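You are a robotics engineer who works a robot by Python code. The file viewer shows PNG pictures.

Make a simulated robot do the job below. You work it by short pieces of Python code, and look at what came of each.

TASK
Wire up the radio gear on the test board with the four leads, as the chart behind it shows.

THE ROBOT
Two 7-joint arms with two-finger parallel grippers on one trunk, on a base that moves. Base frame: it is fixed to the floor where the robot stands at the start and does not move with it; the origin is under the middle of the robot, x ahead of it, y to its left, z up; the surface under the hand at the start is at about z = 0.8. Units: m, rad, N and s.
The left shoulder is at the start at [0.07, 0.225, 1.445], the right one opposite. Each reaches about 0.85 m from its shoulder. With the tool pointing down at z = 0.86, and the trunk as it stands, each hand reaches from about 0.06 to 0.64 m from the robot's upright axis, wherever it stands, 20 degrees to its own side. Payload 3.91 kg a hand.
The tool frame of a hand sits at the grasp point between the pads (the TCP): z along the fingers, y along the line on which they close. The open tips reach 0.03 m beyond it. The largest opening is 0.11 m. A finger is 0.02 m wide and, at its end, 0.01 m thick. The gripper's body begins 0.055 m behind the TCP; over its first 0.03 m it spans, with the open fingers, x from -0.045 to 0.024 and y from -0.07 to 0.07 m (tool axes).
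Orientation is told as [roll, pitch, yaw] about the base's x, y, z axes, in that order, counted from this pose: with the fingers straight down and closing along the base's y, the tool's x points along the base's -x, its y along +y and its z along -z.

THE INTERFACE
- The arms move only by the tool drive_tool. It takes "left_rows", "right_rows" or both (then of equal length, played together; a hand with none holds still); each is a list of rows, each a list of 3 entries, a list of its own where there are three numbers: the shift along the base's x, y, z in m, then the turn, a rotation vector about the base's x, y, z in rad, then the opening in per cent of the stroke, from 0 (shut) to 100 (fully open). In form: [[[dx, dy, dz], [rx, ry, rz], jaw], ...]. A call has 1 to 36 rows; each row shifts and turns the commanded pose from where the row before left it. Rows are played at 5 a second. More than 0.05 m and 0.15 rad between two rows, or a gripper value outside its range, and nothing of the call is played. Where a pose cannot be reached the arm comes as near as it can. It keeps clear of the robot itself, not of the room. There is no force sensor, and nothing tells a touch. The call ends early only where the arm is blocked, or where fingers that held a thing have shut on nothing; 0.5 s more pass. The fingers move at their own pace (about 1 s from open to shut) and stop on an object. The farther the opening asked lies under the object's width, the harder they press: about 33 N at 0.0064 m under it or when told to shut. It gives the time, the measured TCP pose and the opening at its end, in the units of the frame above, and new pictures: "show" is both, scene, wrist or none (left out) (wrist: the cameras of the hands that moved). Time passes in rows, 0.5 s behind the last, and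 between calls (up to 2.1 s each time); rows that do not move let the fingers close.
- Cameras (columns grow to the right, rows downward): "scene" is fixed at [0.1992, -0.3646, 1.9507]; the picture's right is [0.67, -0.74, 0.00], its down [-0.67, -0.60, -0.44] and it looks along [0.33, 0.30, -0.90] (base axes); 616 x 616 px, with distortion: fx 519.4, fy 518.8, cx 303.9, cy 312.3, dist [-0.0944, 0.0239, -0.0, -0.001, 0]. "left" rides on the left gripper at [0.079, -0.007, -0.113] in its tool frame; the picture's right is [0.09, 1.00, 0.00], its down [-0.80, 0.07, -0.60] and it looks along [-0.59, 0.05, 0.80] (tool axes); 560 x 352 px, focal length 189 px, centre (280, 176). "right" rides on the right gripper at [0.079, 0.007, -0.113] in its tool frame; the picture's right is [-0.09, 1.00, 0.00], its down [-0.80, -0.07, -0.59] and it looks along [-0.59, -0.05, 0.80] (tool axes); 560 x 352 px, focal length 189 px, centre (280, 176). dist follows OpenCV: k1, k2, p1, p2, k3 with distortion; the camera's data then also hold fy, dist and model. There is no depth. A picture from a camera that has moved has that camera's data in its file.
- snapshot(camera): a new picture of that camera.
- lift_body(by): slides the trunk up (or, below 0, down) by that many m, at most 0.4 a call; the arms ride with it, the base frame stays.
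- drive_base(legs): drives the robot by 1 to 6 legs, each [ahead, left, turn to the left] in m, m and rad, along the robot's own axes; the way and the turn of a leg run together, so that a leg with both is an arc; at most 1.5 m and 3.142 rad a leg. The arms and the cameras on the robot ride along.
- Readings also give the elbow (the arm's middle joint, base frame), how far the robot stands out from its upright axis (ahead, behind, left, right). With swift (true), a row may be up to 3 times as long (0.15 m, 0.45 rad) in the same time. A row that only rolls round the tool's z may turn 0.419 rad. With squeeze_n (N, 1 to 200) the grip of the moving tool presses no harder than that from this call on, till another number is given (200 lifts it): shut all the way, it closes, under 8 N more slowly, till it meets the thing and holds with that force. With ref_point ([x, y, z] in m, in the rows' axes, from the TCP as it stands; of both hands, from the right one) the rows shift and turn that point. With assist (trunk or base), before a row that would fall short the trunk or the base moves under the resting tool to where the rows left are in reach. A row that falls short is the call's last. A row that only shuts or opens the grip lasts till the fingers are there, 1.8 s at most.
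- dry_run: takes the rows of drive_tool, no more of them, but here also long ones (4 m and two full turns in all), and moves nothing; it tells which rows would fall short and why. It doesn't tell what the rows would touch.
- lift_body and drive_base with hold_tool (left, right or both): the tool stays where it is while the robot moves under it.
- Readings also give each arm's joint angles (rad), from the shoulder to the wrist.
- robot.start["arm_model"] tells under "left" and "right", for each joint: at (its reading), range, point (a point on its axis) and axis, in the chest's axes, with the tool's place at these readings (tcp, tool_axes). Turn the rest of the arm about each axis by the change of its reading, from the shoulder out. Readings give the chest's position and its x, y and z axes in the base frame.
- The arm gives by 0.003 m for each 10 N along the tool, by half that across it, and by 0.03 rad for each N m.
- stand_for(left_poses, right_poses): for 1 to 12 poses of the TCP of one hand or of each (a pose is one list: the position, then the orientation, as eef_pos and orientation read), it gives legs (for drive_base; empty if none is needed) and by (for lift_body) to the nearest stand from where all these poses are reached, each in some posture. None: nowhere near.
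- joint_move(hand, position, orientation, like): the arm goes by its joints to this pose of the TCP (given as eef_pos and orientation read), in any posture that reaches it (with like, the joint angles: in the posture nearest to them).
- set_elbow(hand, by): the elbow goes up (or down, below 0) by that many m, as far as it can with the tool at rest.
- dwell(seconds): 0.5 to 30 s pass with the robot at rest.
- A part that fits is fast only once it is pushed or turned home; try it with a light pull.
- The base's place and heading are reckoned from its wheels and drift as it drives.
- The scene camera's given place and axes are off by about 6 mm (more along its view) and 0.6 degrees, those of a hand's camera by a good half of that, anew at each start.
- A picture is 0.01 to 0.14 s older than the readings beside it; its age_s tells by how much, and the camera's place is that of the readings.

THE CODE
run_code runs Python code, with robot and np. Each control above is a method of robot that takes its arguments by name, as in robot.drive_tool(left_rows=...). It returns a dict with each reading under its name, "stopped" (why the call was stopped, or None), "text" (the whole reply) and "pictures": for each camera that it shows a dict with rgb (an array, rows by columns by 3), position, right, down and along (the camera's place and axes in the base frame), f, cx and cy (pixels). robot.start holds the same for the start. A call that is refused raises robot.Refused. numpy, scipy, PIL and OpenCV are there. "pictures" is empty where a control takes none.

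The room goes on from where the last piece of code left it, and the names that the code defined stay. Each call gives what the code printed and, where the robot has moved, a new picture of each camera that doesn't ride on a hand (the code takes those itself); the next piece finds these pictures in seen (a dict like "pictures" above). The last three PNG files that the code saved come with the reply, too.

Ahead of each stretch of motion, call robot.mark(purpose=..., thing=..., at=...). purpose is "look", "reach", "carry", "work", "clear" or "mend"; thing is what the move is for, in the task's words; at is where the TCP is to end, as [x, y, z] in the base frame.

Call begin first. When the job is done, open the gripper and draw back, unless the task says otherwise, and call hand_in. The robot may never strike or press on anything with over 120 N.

Request:
begin()

```text
The code runs in /workdir/runs/start0.
time_s: 0.0
left_eef_pos: [0.5052, 0.2141, 0.9985]
left_orientation: [0.0, 0.002, 0.001]
left_width: 0.1101
left_joint angles: [0.222, -0.077, 0.168, 1.506, -0.668, -1.749, 0.511]
left_elbow: [0.1541, 0.2072, 1.155]
right_eef_pos: [0.4556, -0.1773, 1.096]
right_orientation: [0.0, 0.002, 0.001]
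right_width: 0.1101
right_joint angles: [1.517, 0.74, -1.773, 1.792, -1.346, -0.093, 2.618]
right_elbow: [0.3042, -0.4148, 1.4284]
trunk travel left (down, up): [-0.94, 0.0]
robot x, y, heading: [-0.0014, 0.0003, 0.002]
stands out: [0.556, 0.265, 0.302, 0.485]
chest position: [0.006, -0.0006, 1.4441]
chest axes: [[1.0, 0.0, -0.004], [0.0, 1.0, 0.0004], [0.004, -0.0004, 1.0]]
at 0 s; pictures: scene
```

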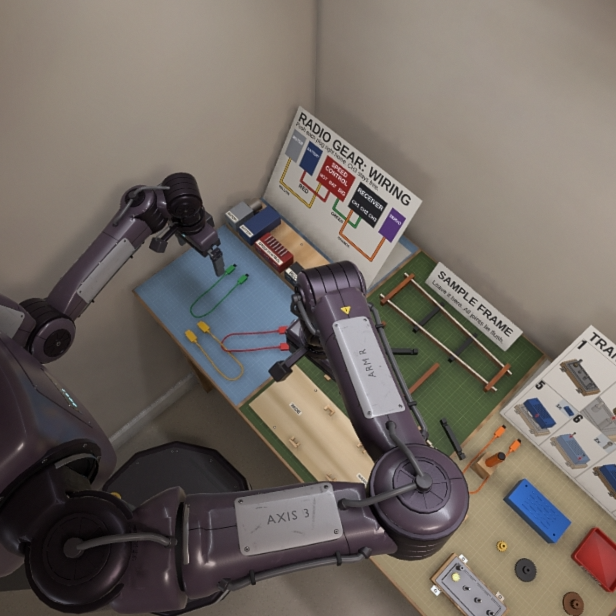

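```python
from PIL import Image
import json
print(robot.start.keys())
print(robot.start['text'])
S={}
for c in ['scene','left','right']:
    r=robot.snapshot(camera=c)
    p=r['pictures'][c]; S[c]=p
    print(c,{k:v for k,v in p.items() if k!='rgb'})
    im=Image.fromarray(p['rgb'])
    if c=='scene': im.crop((130,90,450,410)).resize((1280,1280),Image.LANCZOS).save('s.png')
    else: im.resize((1400,880),Image.LANCZOS).save(c+'.png')
print(robot.start['arm_model'])
```

```text
dict_keys(['stopped', 'text', 'time_s', 'left_eef_pos', 'left_orientation', 'left_width', 'left_joint angles', 'left_elbow', 'right_eef_pos', 'right_orientation', 'right_width', 'right_joint angles', 'right_elbow', 'trunk travel left (down, up)', 'robot x, y, heading', 'stands out', 'chest position', 'chest axes', 'pictures', 'arm_model'])
time_s: 0.0
left_eef_pos: [0.5052, 0.2141, 0.9985]
left_orientation: [0.0, 0.002, 0.001]
left_width: 0.1101
left_joint angles: [0.222, -0.077, 0.168, 1.506, -0.668, -1.749, 0.511]
left_elbow: [0.1541, 0.2072, 1.155]
right_eef_pos: [0.4556, -0.1773, 1.096]
right_orientation: [0.0, 0.002, 0.001]
right_width: 0.1101
right_joint angles: [1.517, 0.74, -1.773, 1.792, -1.346, -0.093, 2.618]
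right_elbow: [0.3042, -0.4148, 1.4284]
trunk travel left (down, up): [-0.94, 0.0]
robot x, y, heading: [-0.0014, 0.0003, 0.002]
stands out: [0.556, 0.265, 0.302, 0.485]
chest position: [0.006, -0.0006, 1.4441]
chest axes: [[1.0, 0.0, -0.004], [0.0, 1.0, 0.0004], [0.004, -0.0004, 1.0]]
scene {'position': array([ 0.1992, -0.3646,  1.9507]), 'right': array([ 0.6685, -0.7437,  0.    ]), 'down': array([-0.667 , -0.5995, -0.4423]), 'along': array([ 0.329 ,  0.2957, -0.8969]), 'f': 519.4, 'cx': 303.9, 'cy': 312.3, 'fy': 518.8, 'dist': array([-0.0944,  0.0239, -0.    , -0.001 ,  0.    ]), 'model': 'radial', 'age_s': 0.032}
left {'position': array([0.4271, 0.2063, 1.1122]), 'right': array([-8.790e-02,  9.961e-01,  6.000e-04]), 'down': array([0.8022, 0.0703, 0.5929]), 'along': array([ 0.5905,  0.0526, -0.8053]), 'f': 189.4, 'cx': 280.0, 'cy': 176.0, 'age_s': 0.03}
right {'position': array([ 0.3755, -0.1684,  1.2083]), 'right': array([8.840e-02, 9.961e-01, 4.000e-04]), 'down': array([ 0.8016, -0.0715,  0.5937]), 'along': array([ 0.5913, -0.0523, -0.8047]), 'f': 189.4, 'cx': 280.0, 'cy': 176.0, 'age_s': 0.045}
{'left': {'at': [0.22148, -0.07592, 0.16825, 1.50709, -0.66776, -1.7483, 0.51173], 'range': [[-1.15192, 2.96706], [-0.40143, 2.56563], [-2.56563, 2.56563], [0.03491, 2.51327], [-1.46608, 1.46608], [-2.00713, 2.00713], [-3.00197, 3.00197]], 'point': [[0.0642, 0.1556, 0.0004], [0.0642, 0.2256, 0.0004], [0.0842, 0.2188, -0.0871], [0.1503, 0.2061, -0.287], [0.4317, 0.2505, -0.2652], [0.496, 0.2144, -0.2515], [0.4964, 0.2144, -0.3065]], 'axis': [[0.0, -1.0, 0.0004], [0.9747, 0.0001, 0.2236], [-0.223, 0.0763, 0.9718], [0.1465, -0.983, 0.1108], [-0.1611, 0.0868, 0.9831], [-0.4894, -0.8721, -0.0032], [-0.0072, 0.0003, 1.0]], 'slides': [False, False, False, False, False, False, False],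 'tcp': [0.4974, 0.2143, -0.4415], 'tool_axes': [[-1.0, -0.0003, -0.0072], [-0.0003, 1.0, -0.0003], [0.0072, -0.0003, -1.0]]}, 'right': {'at': [1.51704, 0.74019, -1.77256, 1.79228, -1.34582, -0.0932, 2.6173], 'range': [[-1.15192, 2.96706], [-0.40143, 2.56563], [-2.56563, 2.56563], [0.03491, 2.51327], [-1.46608, 1.46608], [-2.00713, 2.00713], [-3.00197, 3.00197]], 'point': [[0.0642, -0.1544, 0.0005], [0.0642, -0.2244, 0.0006], [0.1305, -0.2851, -0.0027], [0.2984, -0.4122, -0.015], [0.4502, -0.1789, -0.0794], [0.4446, -0.1754, -0.1541], [0.445, -0.1755, -0.2091]], 'axis': [[0.0, -1.0, 0.0004], [-0.0497, -0.0004, -0.9988], [0.7375, -0.6744, -0.0364], [0.1837, 0.1484, 0.9717], [0.8622, -0.499, -0.0868], [0.5011, 0.8654, 0.0026], [0.0068, -0.0009, -1.0]], 'slides': [False, False, False, False, False, False, False], 'tcp': [0.4459, -0.1756, -0.3441], 'tool_axes': [[-1.0, 0.0005, -0.0068], [0.0006, 1.0, -0.0009], [0.0068, -0.0009, -1.0]]}}
at 0 s; pictures: s.png, left.png, right.png
```

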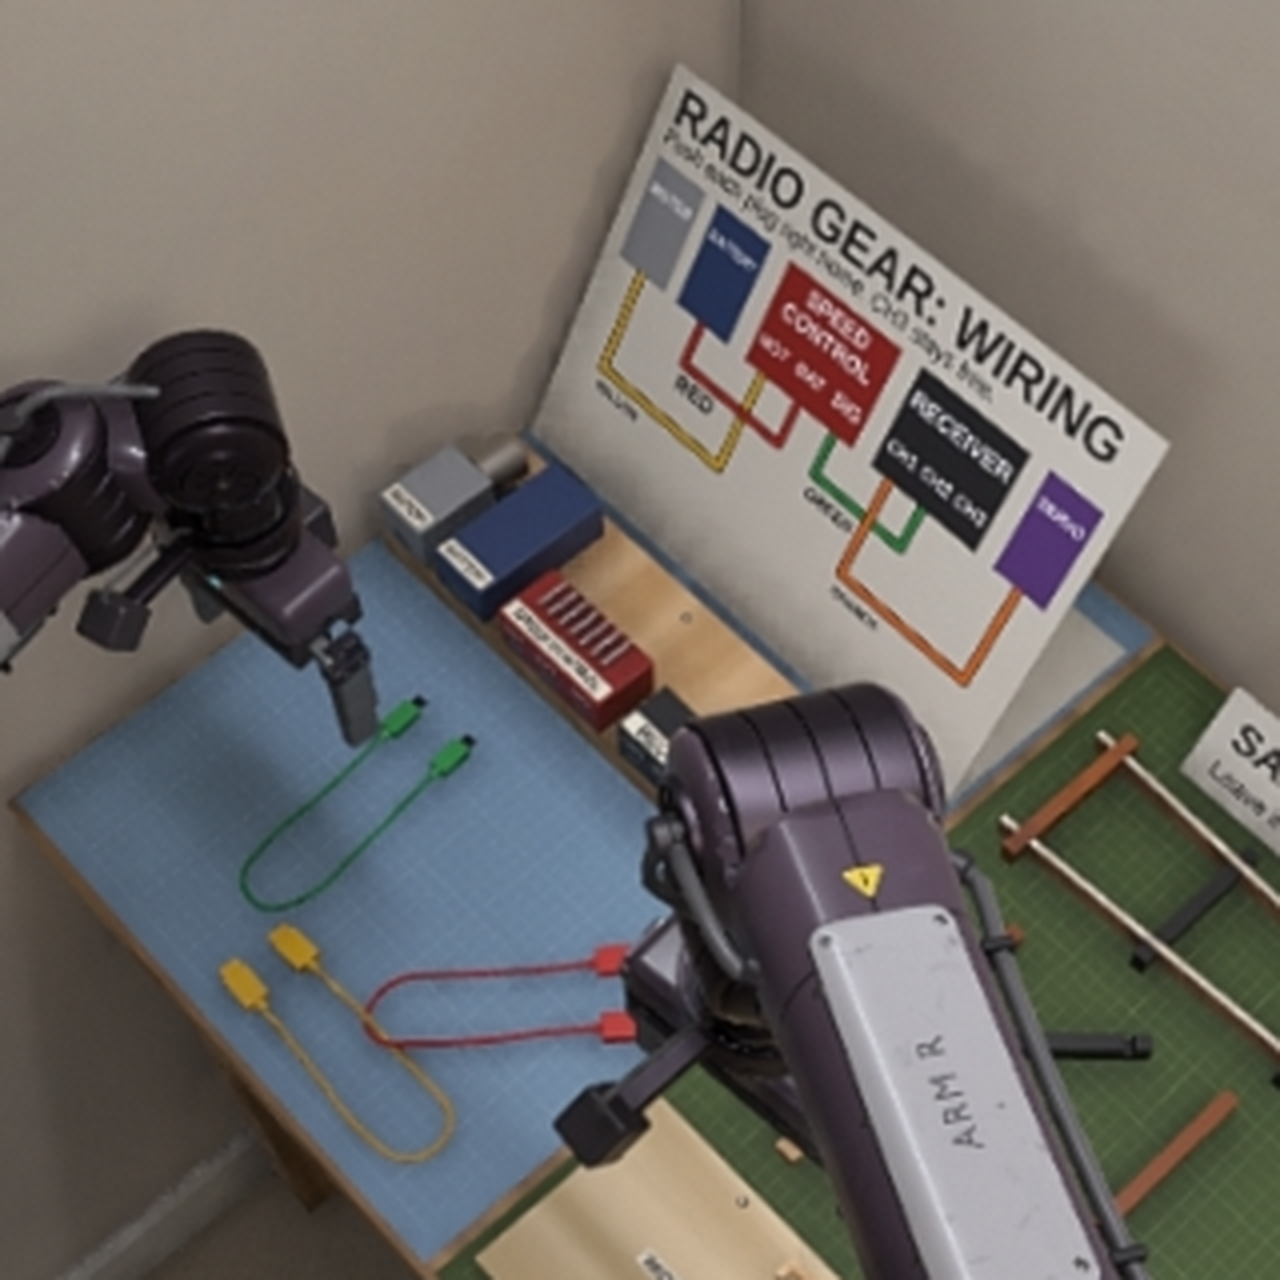

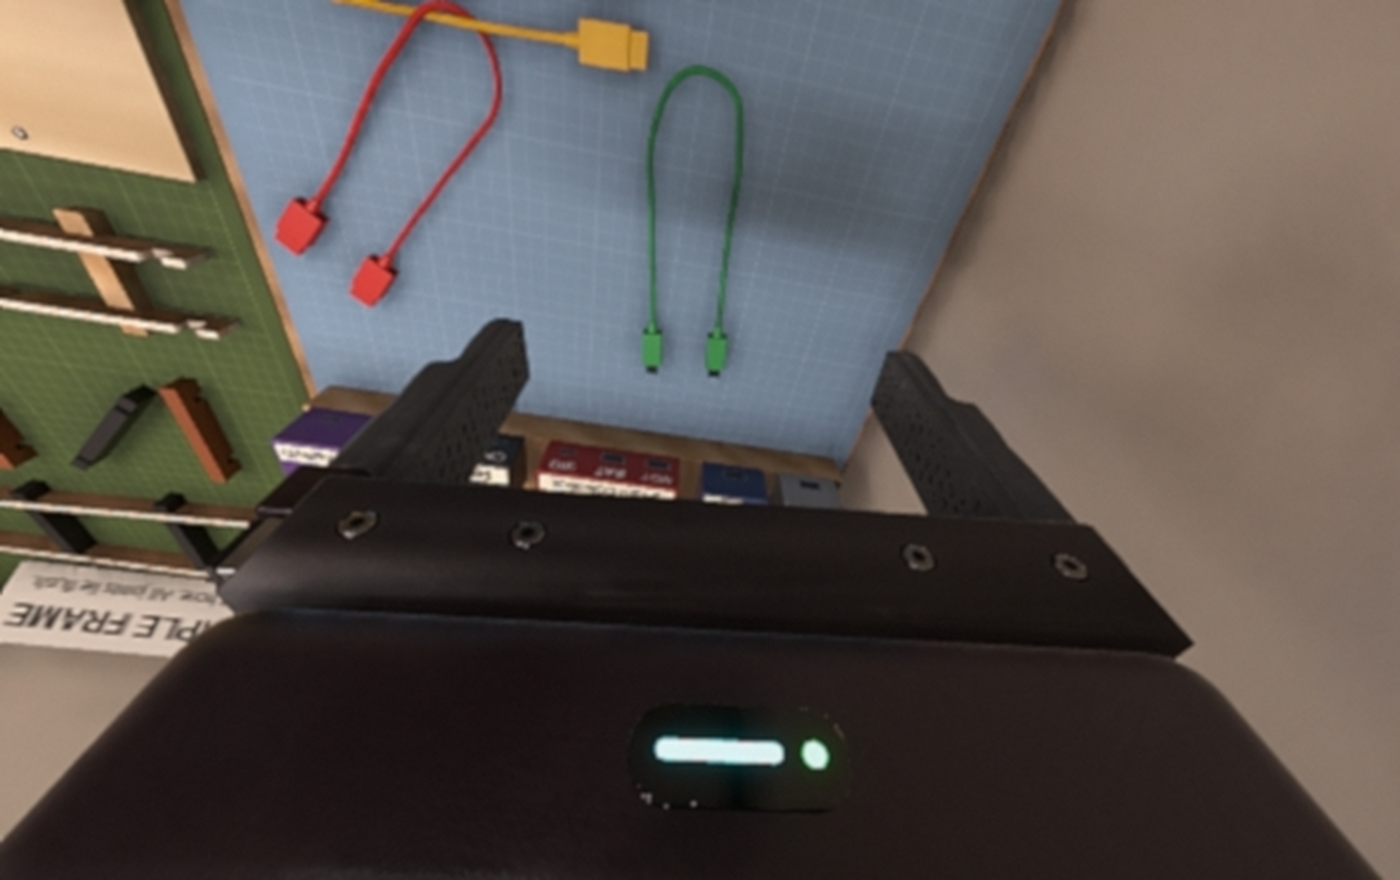

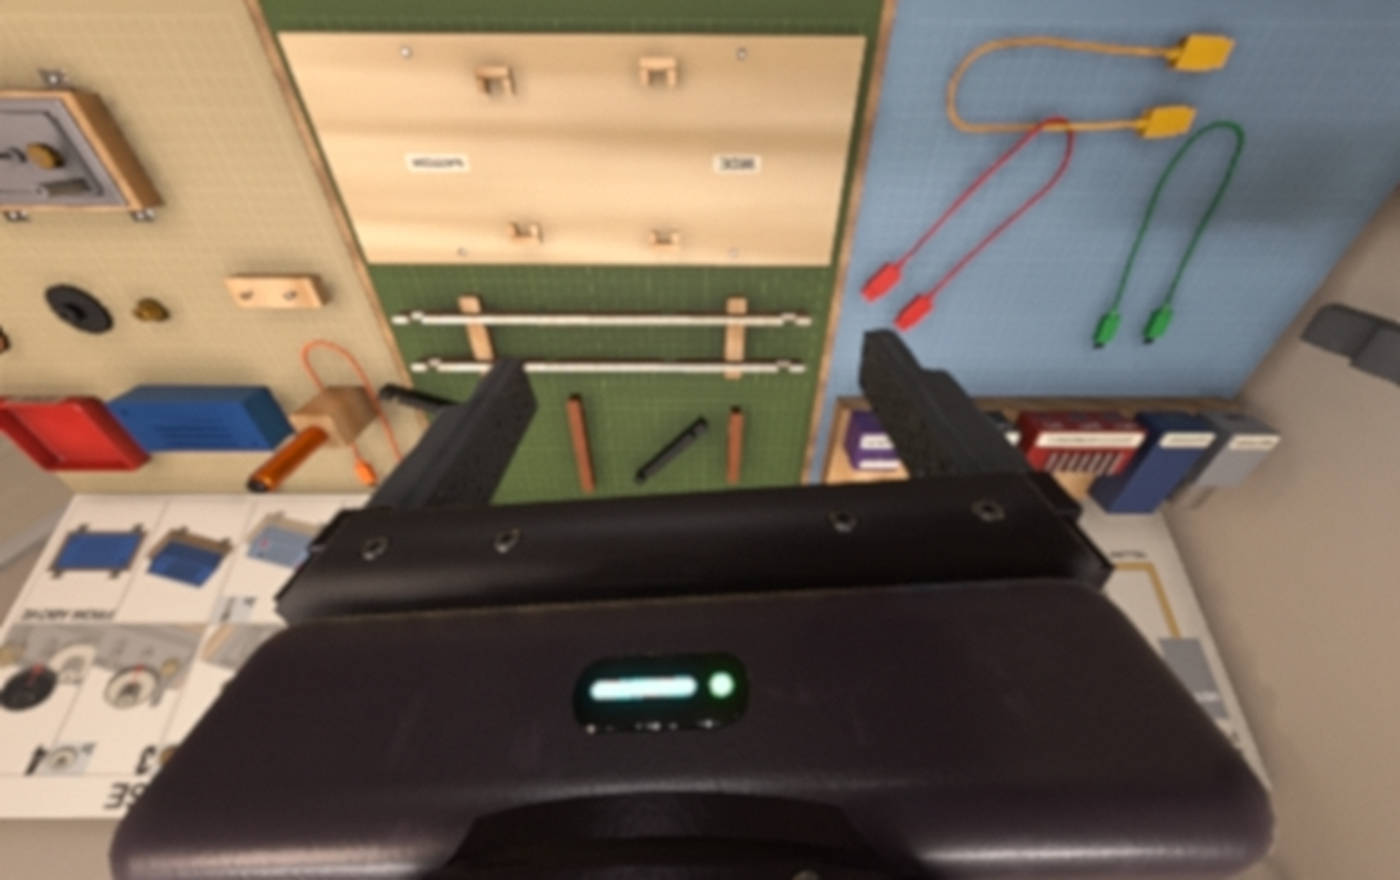

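```python
import cv2
from scipy.spatial.transform import Rotation as Rot
def snap(c,n=1):
    acc=None
    for i in range(n):
        r=robot.snapshot(camera=c); p=r['pictures'][c]
        acc=p['rgb'].astype(float) if acc is None else acc+p['rgb']
    p=dict(p); p['rgb']=np.clip(acc/n+.5,0,255).astype(np.uint8); p['rgbf']=acc/n
    return p
def K(p): return np.array([[p['f'],0,p['cx']],[0,p.get('fy',p['f']),p['cy']],[0,0,1.]])
def Rc(p): return np.array([p['right'],p['down'],p['along']]).T
def ray(p,u,v):
    if 'dist' in p:
        x,y=cv2.undistortPoints(np.array([[[u,v]]],float),K(p),np.array(p['dist'],float))[0,0]
    else: x,y=(u-p['cx'])/p['f'],(v-p['cy'])/p['f']
    d=Rc(p)@np.array([x,y,1.]); return d/np.linalg.norm(d)
def onz(p,u,v,z):
    d=ray(p,u,v); o=np.array(p['position']); return o+d*(z-o[2])/d[2]
def onx(p,u,v,x):
    d=ray(p,u,v); o=np.array(p['position']); return o+d*(x-o[0])/d[0]
def proj(p,P):
    P=np.atleast_2d(np.array(P,float)); q=(P-p['position'])@Rc(p)
    uv,_=cv2.projectPoints(q,np.zeros(3),np.zeros(3),K(p),np.array(p.get('dist',np.zeros(5)),float))
    return uv[:,0]
def tri(obs):
    A=np.zeros((3,3));b=np.zeros(3)
    for p,u,v in obs:
        d=ray(p,u,v);M=np.eye(3)-np.outer(d,d);A+=M;b+=M@p['position']
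    X=np.linalg.solve(A,b)
    return X,[ (proj(p,X)[0]-[u,v]).round(1) for p,u,v in obs]
from PIL import ImageDraw
def crop(p,box,s,name,grid=10,gamma=1.0,pts=None):
    a=p['rgbf'] if 'rgbf' in p else p['rgb'].astype(float)
    a=255*(a/255.)**gamma
    x0,y0,x1,y1=box
    a=cv2.resize(a[y0:y1,x0:x1].astype(np.float32),None,fx=s,fy=s,interpolation=cv2.INTER_CUBIC)
    im=Image.fromarray(np.clip(a,0,255).astype(np.uint8)); d=ImageDraw.Draw(im)
    if grid:
        for x in range((x0//grid+1)*grid,x1,grid):
            X=(x-x0+.5)*s; d.line([X,0,X,8],fill=(255,255,0)); d.text((X+2,8),str(x),fill=(255,255,0))
        for y in range((y0//grid+1)*grid,y1,grid):
            Y=(y-y0+.5)*s; d.line([0,Y,8,Y],fill=(255,255,0)); d.text((10,Y-5),str(y),fill=(255,255,0))
    if pts is not None:
        for u,v in pts:
            X=(u-x0+.5)*s;Y=(v-y0+.5)*s; d.ellipse([X-2,Y-2,X+2,Y+2],outline=(0,255,255))
    im.save(name); return im
def ortho(p,xr,yr,z,res,name,gamma=1.0,grid=0.05):
    # top view: up = +x, left = +y
    xs=np.arange(xr[1],xr[0],-res); ys=np.arange(yr[1],yr[0],-res)
    X,Y=np.meshgrid(xs,ys,indexing='ij')
    P=np.stack([X.ravel(),Y.ravel(),np.full(X.size,z)],1)
    q=(P-p['position'])@Rc(p); x=q[:,0]/q[:,2]; y=q[:,1]/q[:,2]
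    if 'dist' in p:
        k1,k2,p1,p2,k3=p['dist']; r2=x*x+y*y; g=1+k1*r2+k2*r2*r2
        x,y=x*g+2*p1*x*y+p2*(r2+2*x*x), y*g+p1*(r2+2*y*y)+2*p2*x*y
    u=x*p['f']+p['cx']; v=y*p.get('fy',p['f'])+p['cy']; u[q[:,2]<0]=-10
    a=(p['rgbf'] if 'rgbf' in p else p['rgb']).astype(np.float32)
    o=cv2.remap(a,u.reshape(X.shape).astype(np.float32),v.reshape(X.shape).astype(np.float32),cv2.INTER_CUBIC)
    o=255*(np.clip(o,0,255)/255)**gamma
    im=Image.fromarray(o.astype(np.uint8)); d=ImageDraw.Draw(im)
    for x in np.arange(np.ceil(xr[0]/grid)*grid,xr[1],grid):
        for y in np.arange(np.ceil(yr[0]/grid)*grid,yr[1],grid):
            U=(yr[1]-y)/res;V=(xr[1]-x)/res
            d.line([U-3,V,U+3,V],fill=(255,255,255));d.line([U,V-3,U,V+3],fill=(255,255,255))
        d.text((2,(xr[1]-x)/res-5),'%.3f'%x,fill=(255,255,0))
    for y in np.arange(np.ceil(yr[0]/grid)*grid,yr[1],grid): d.text(((yr[1]-y)/res-12,2),'%.3f'%y,fill=(255,255,0))
    im.save(name); return im
S0={c:snap(c,12) for c in ['scene','left','right']}
crop(S0['scene'],(255,95,435,295),7,'a.png')
crop(S0['scene'],(430,400,560,530),9,'b.png')
ortho(S0['scene'],(0.15,0.95),(-0.95,0.55),0.8,0.001,'c.png',grid=0.1)
```

```text
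at 0 s; pictures: a.png, b.png, c.png
```

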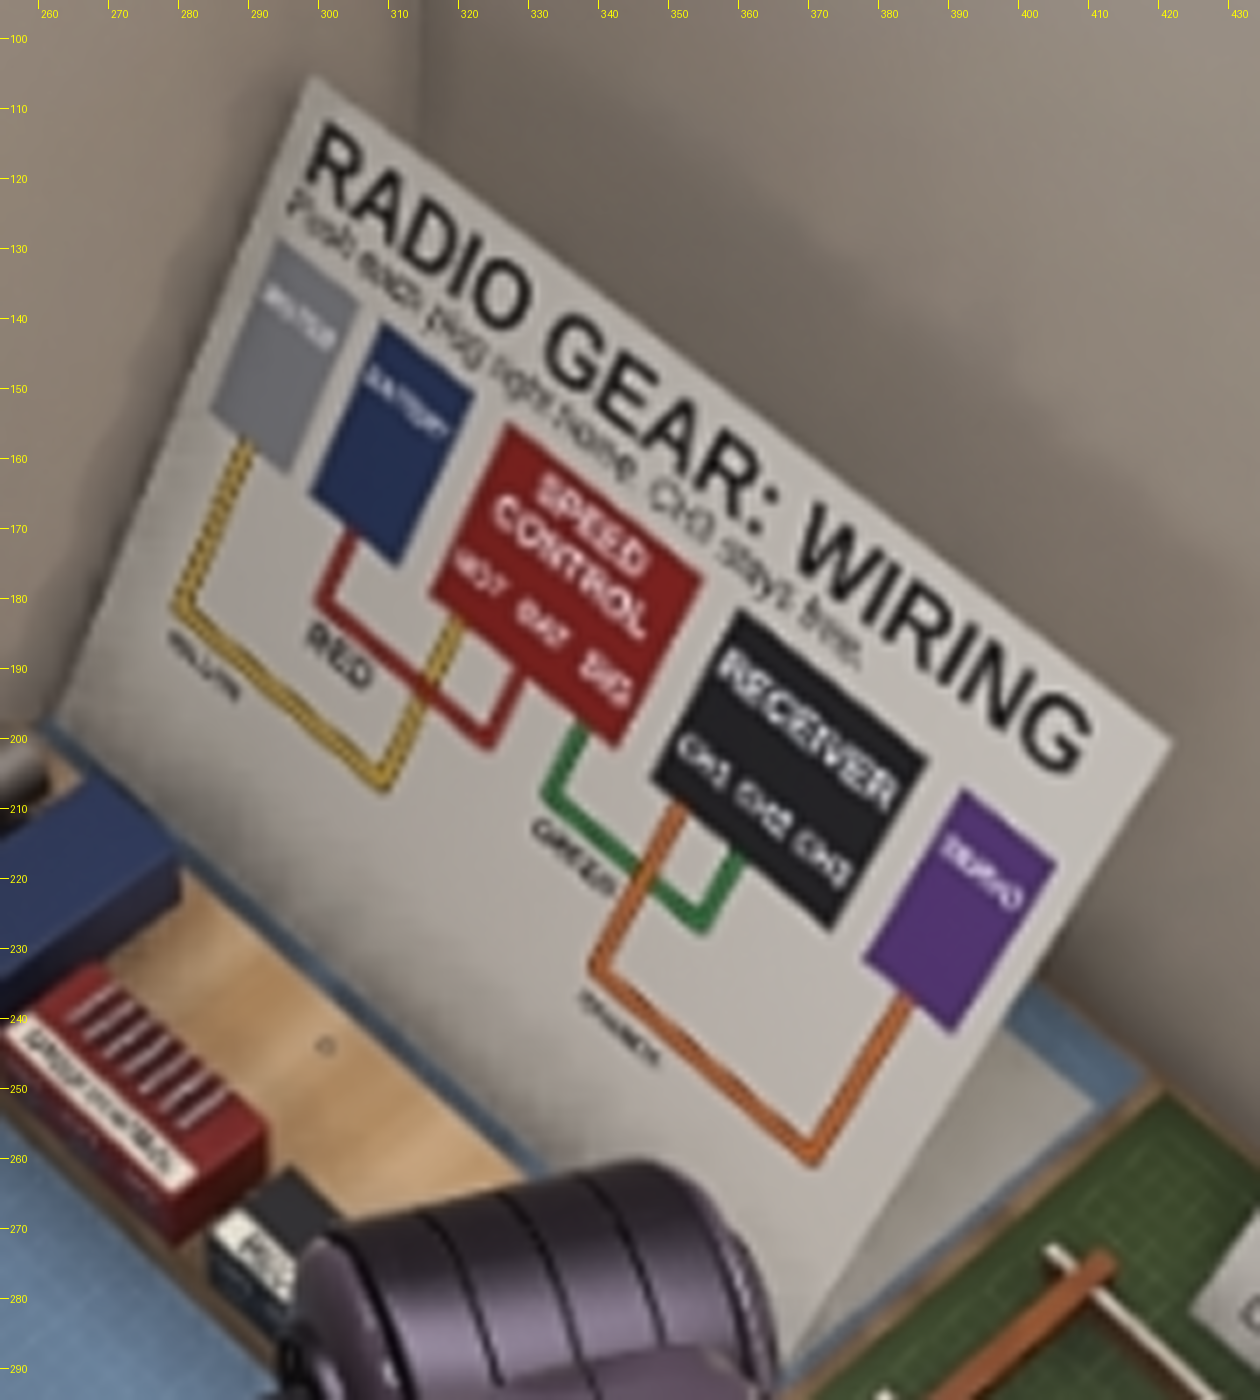

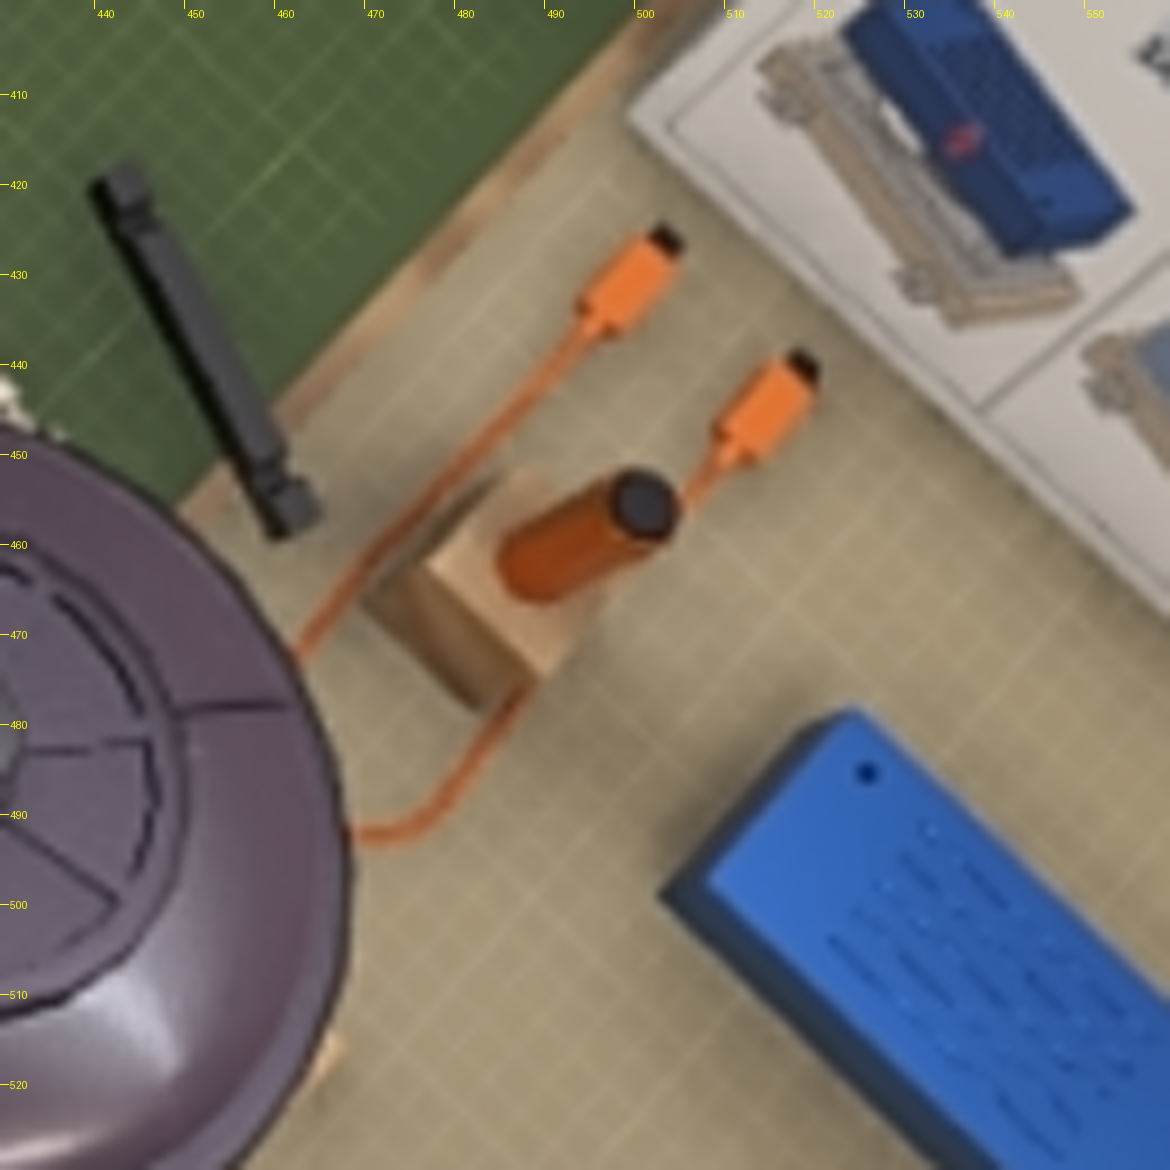

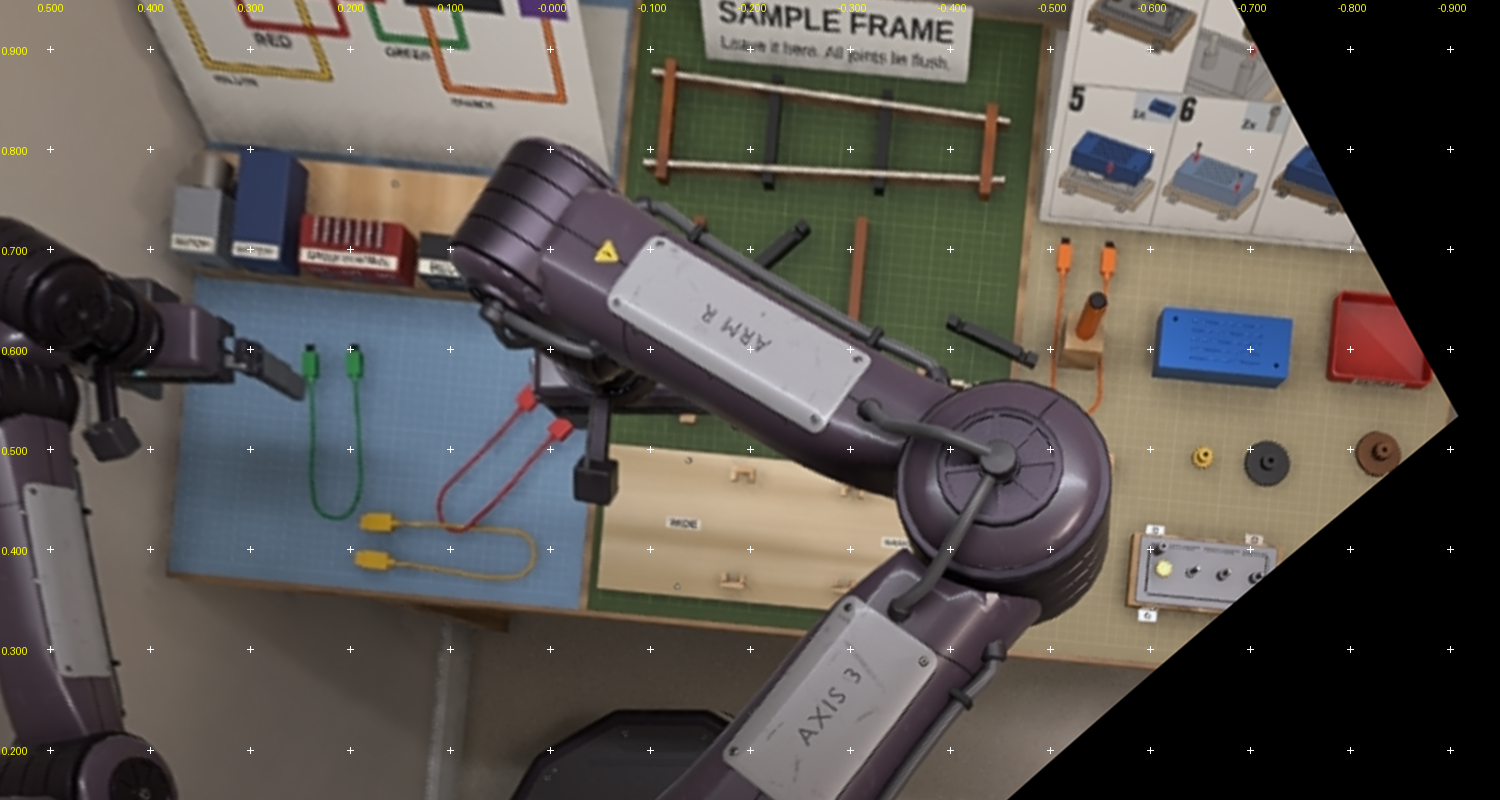

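```python
crop(S0['left'],(100,115,350,215),6,'a.png',gamma=0.7)
crop(S0['left'],(100,0,310,130),7,'b.png',gamma=0.8)
crop(S0['scene'],(175,190,315,390),7,'c.png',gamma=0.8)
```

```text
at 0 s; pictures: a.png, b.png, c.png
```

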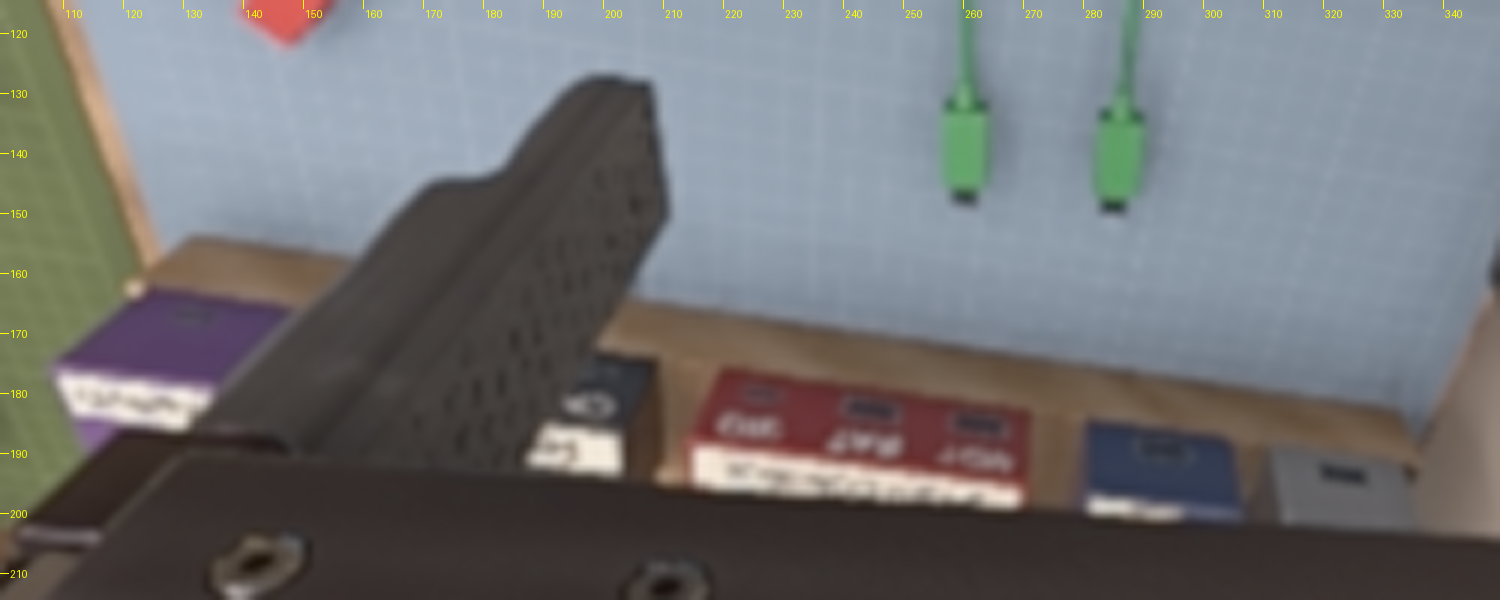

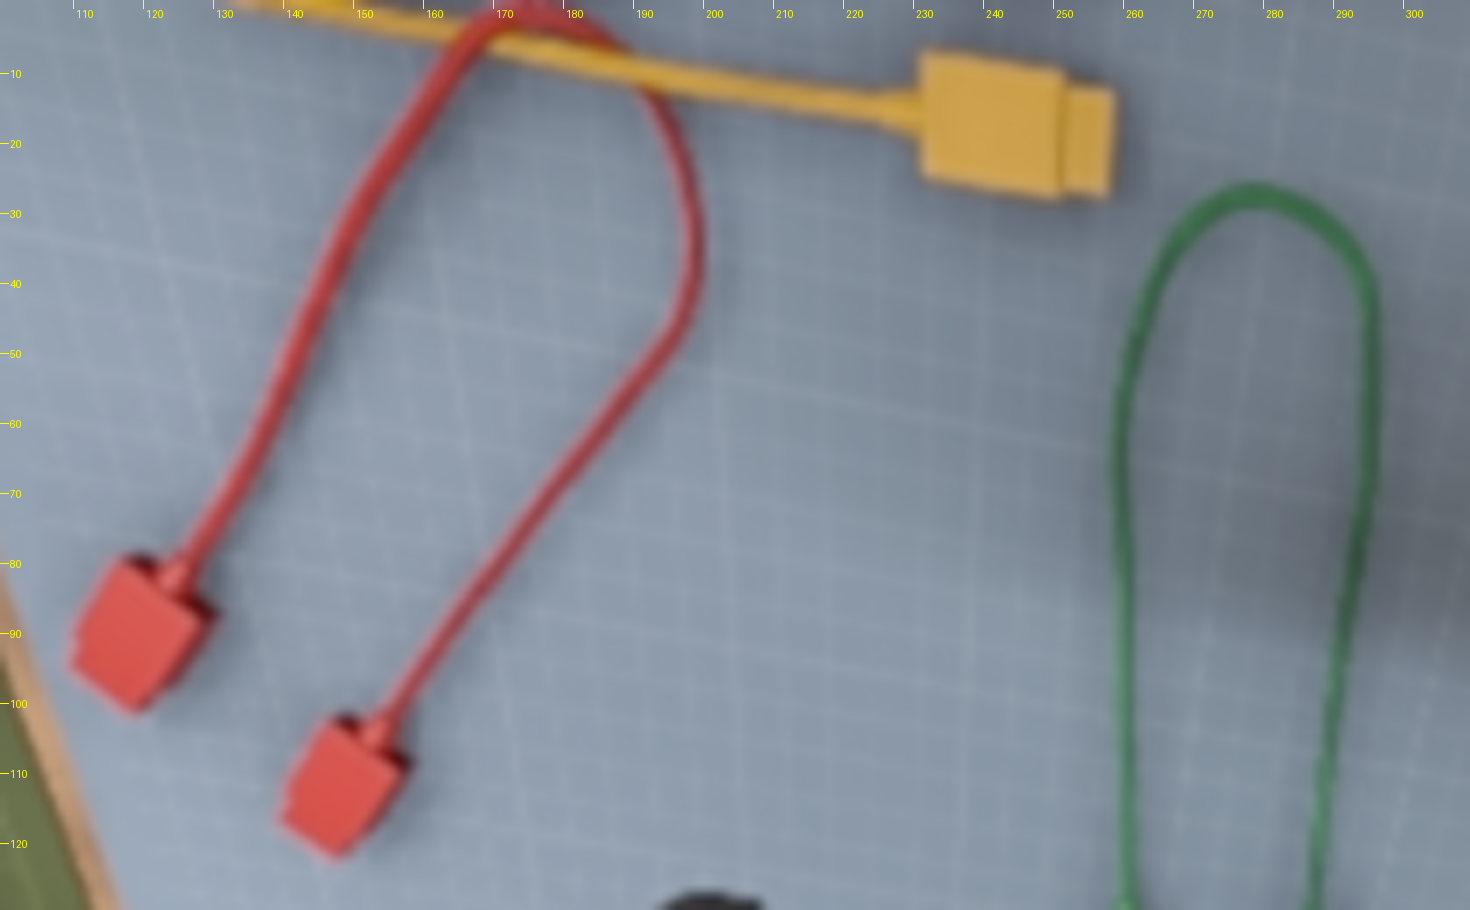

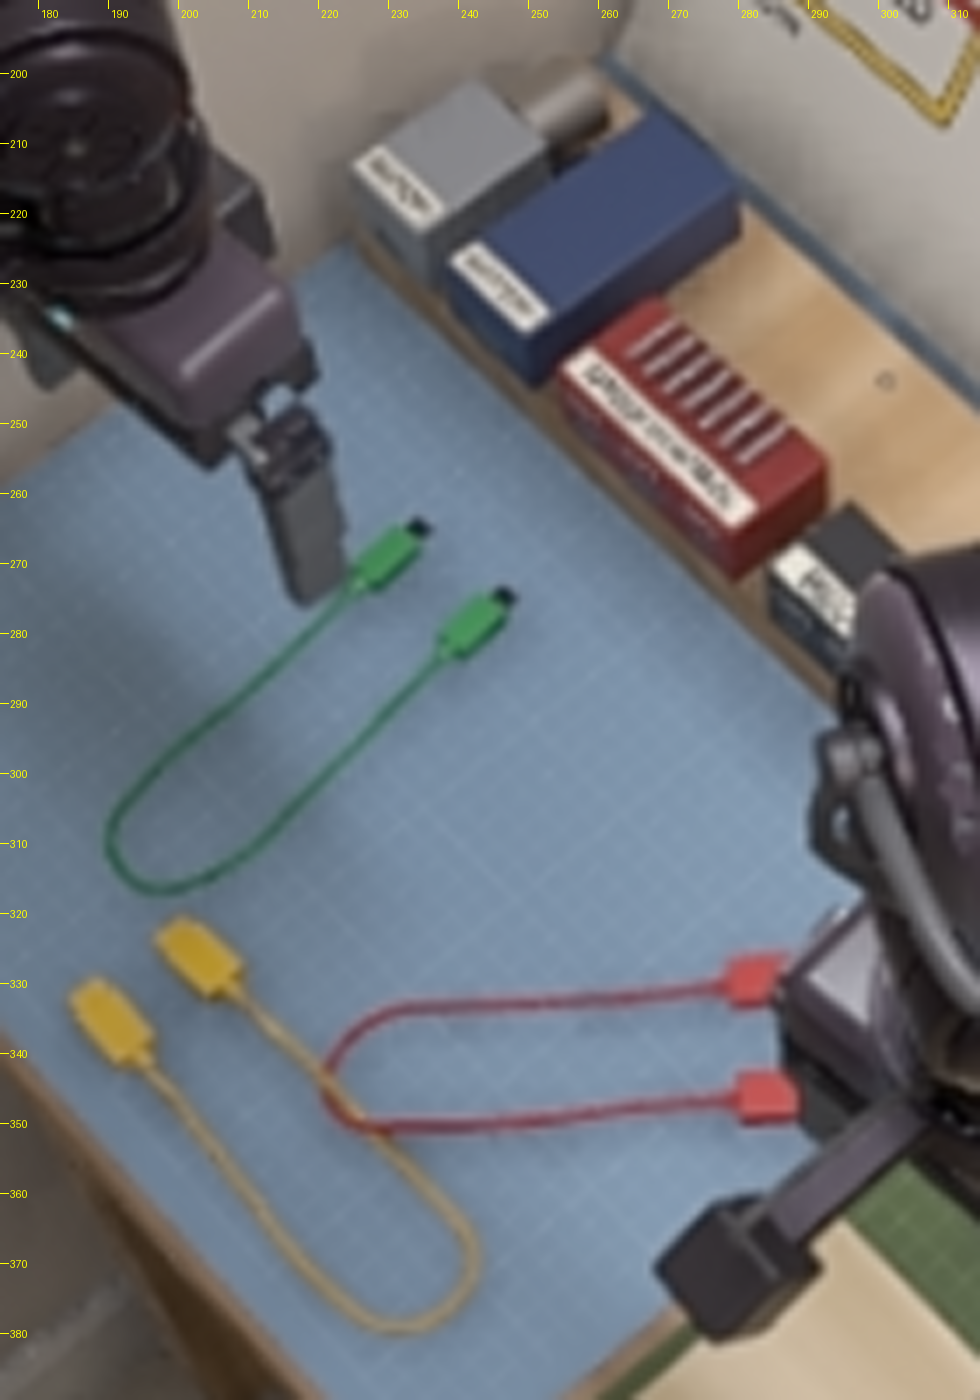

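```python
def cp(box,s,X,Y): return (box[0]+X/s-.5, box[1]+Y/s-.5)
L,Sc,Rr=S0['left'],S0['scene'],S0['right']
la=lambda X,Y:(L,*cp((100,115),6,X,Y)); lb=lambda X,Y:(L,*cp((100,0),7,X,Y)); sc=lambda X,Y:(Sc,*cp((175,190),7,X,Y))
rr=lambda X,Y:(Rr,X/2.5-.5,Y/2.5-.5)
for n,o in dict(g1=[la(1119,160),sc(388,556),rr(1159,324)],g2=[la(965,150),sc(472,626),rr(1108,327)],y2=[lb(990,125),sc(205,962),rr(1163,122)],
   r2=[lb(143,628),sc(767,1097),rr(884,279)],escR=[la(692,445),sc(738,530)],batR=[la(1088,497),sc(530,336)],corner=[la(1405,412),sc(349,247)]).items():
    print(n,tri(o), tri(o[:2])[0])
ortho(L,(0.35,0.75),(-0.1,0.42),0.8,0.0004,'a.png',gamma=0.8)
crop(Rr,(80,120,200,220),10,'b.png',gamma=0.9)
ortho(Sc,(0.35,0.75),(-0.1,0.42),0.8,0.0004,'c.png',gamma=0.8)
yw=-0.085
print(robot.stand_for(left_poses=[[0.67,0.33,0.85,0,0,yw],[0.65,0.08,0.85,0,0,yw],[0.42,0.17,0.83,0,0,1.48],[0.55,0.02,0.83,0,0,-0.8]])['text'])
print(robot.stand_for(left_poses=[[0.67,0.33,0.85,0,0,yw],[0.65,0.08,0.85,0,0,yw],[0.42,0.17,0.83,0,0,1.48],[0.55,0.02,0.83,0,0,-0.8]],right_poses=[[0.69,-0.515,0.83,0,0,yw],[0.64,0.0,0.85,0,0,yw]])['text'])
```

```text
g1 (array([0.58184269, 0.23374605, 0.7998652 ]), [array([1.5, 2.3]), array([0.5, 2.7]), array([1.5, 0.2])]) [0.57719577 0.2313204  0.81216295]
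g2 (array([0.58018481, 0.18734899, 0.80314462]), [array([1.5, 1.9]), array([0.6, 2.9]), array([1.9, 0.7])]) [0.57607583 0.18652536 0.81533923]
y2 (array([0.41950298, 0.157686  , 0.81218487]), [array([0.4, 7.3]), array([0.1, 3.4]), array([ 5.2, -1.3])]) [0.41783536 0.15840746 0.82876864]
r2 (array([ 0.51363741, -0.02188518,  0.81346746]), [array([0.9, 3. ]), array([0.9, 3.3]), array([3.3, 0. ])]) [ 0.51202702 -0.017104    0.82034145]
escR (array([0.64679738, 0.11716416, 0.86976069]), [array([1.2, 2.8]), array([-0.4,  2.1])]) [0.64679738 0.11716416 0.86976069]
batR (array([0.6604161 , 0.23087985, 0.86402227]), [array([1.3, 2. ]), array([0.2, 1.7])]) [0.6604161  0.23087985 0.86402227]
corner (array([0.67181239, 0.34759798, 0.79697141]), [array([1.9, 1.9]), array([0.6, 2. ])]) [0.67181239 0.34759798 0.79697141]
legs: [[0.15, -0.075, 0.0]]
by: -0.2
legs: [[0.225, -0.075, 0.0]]
by: -0.2
at 0 s; pictures: scene, a.png, b.png, c.png
```

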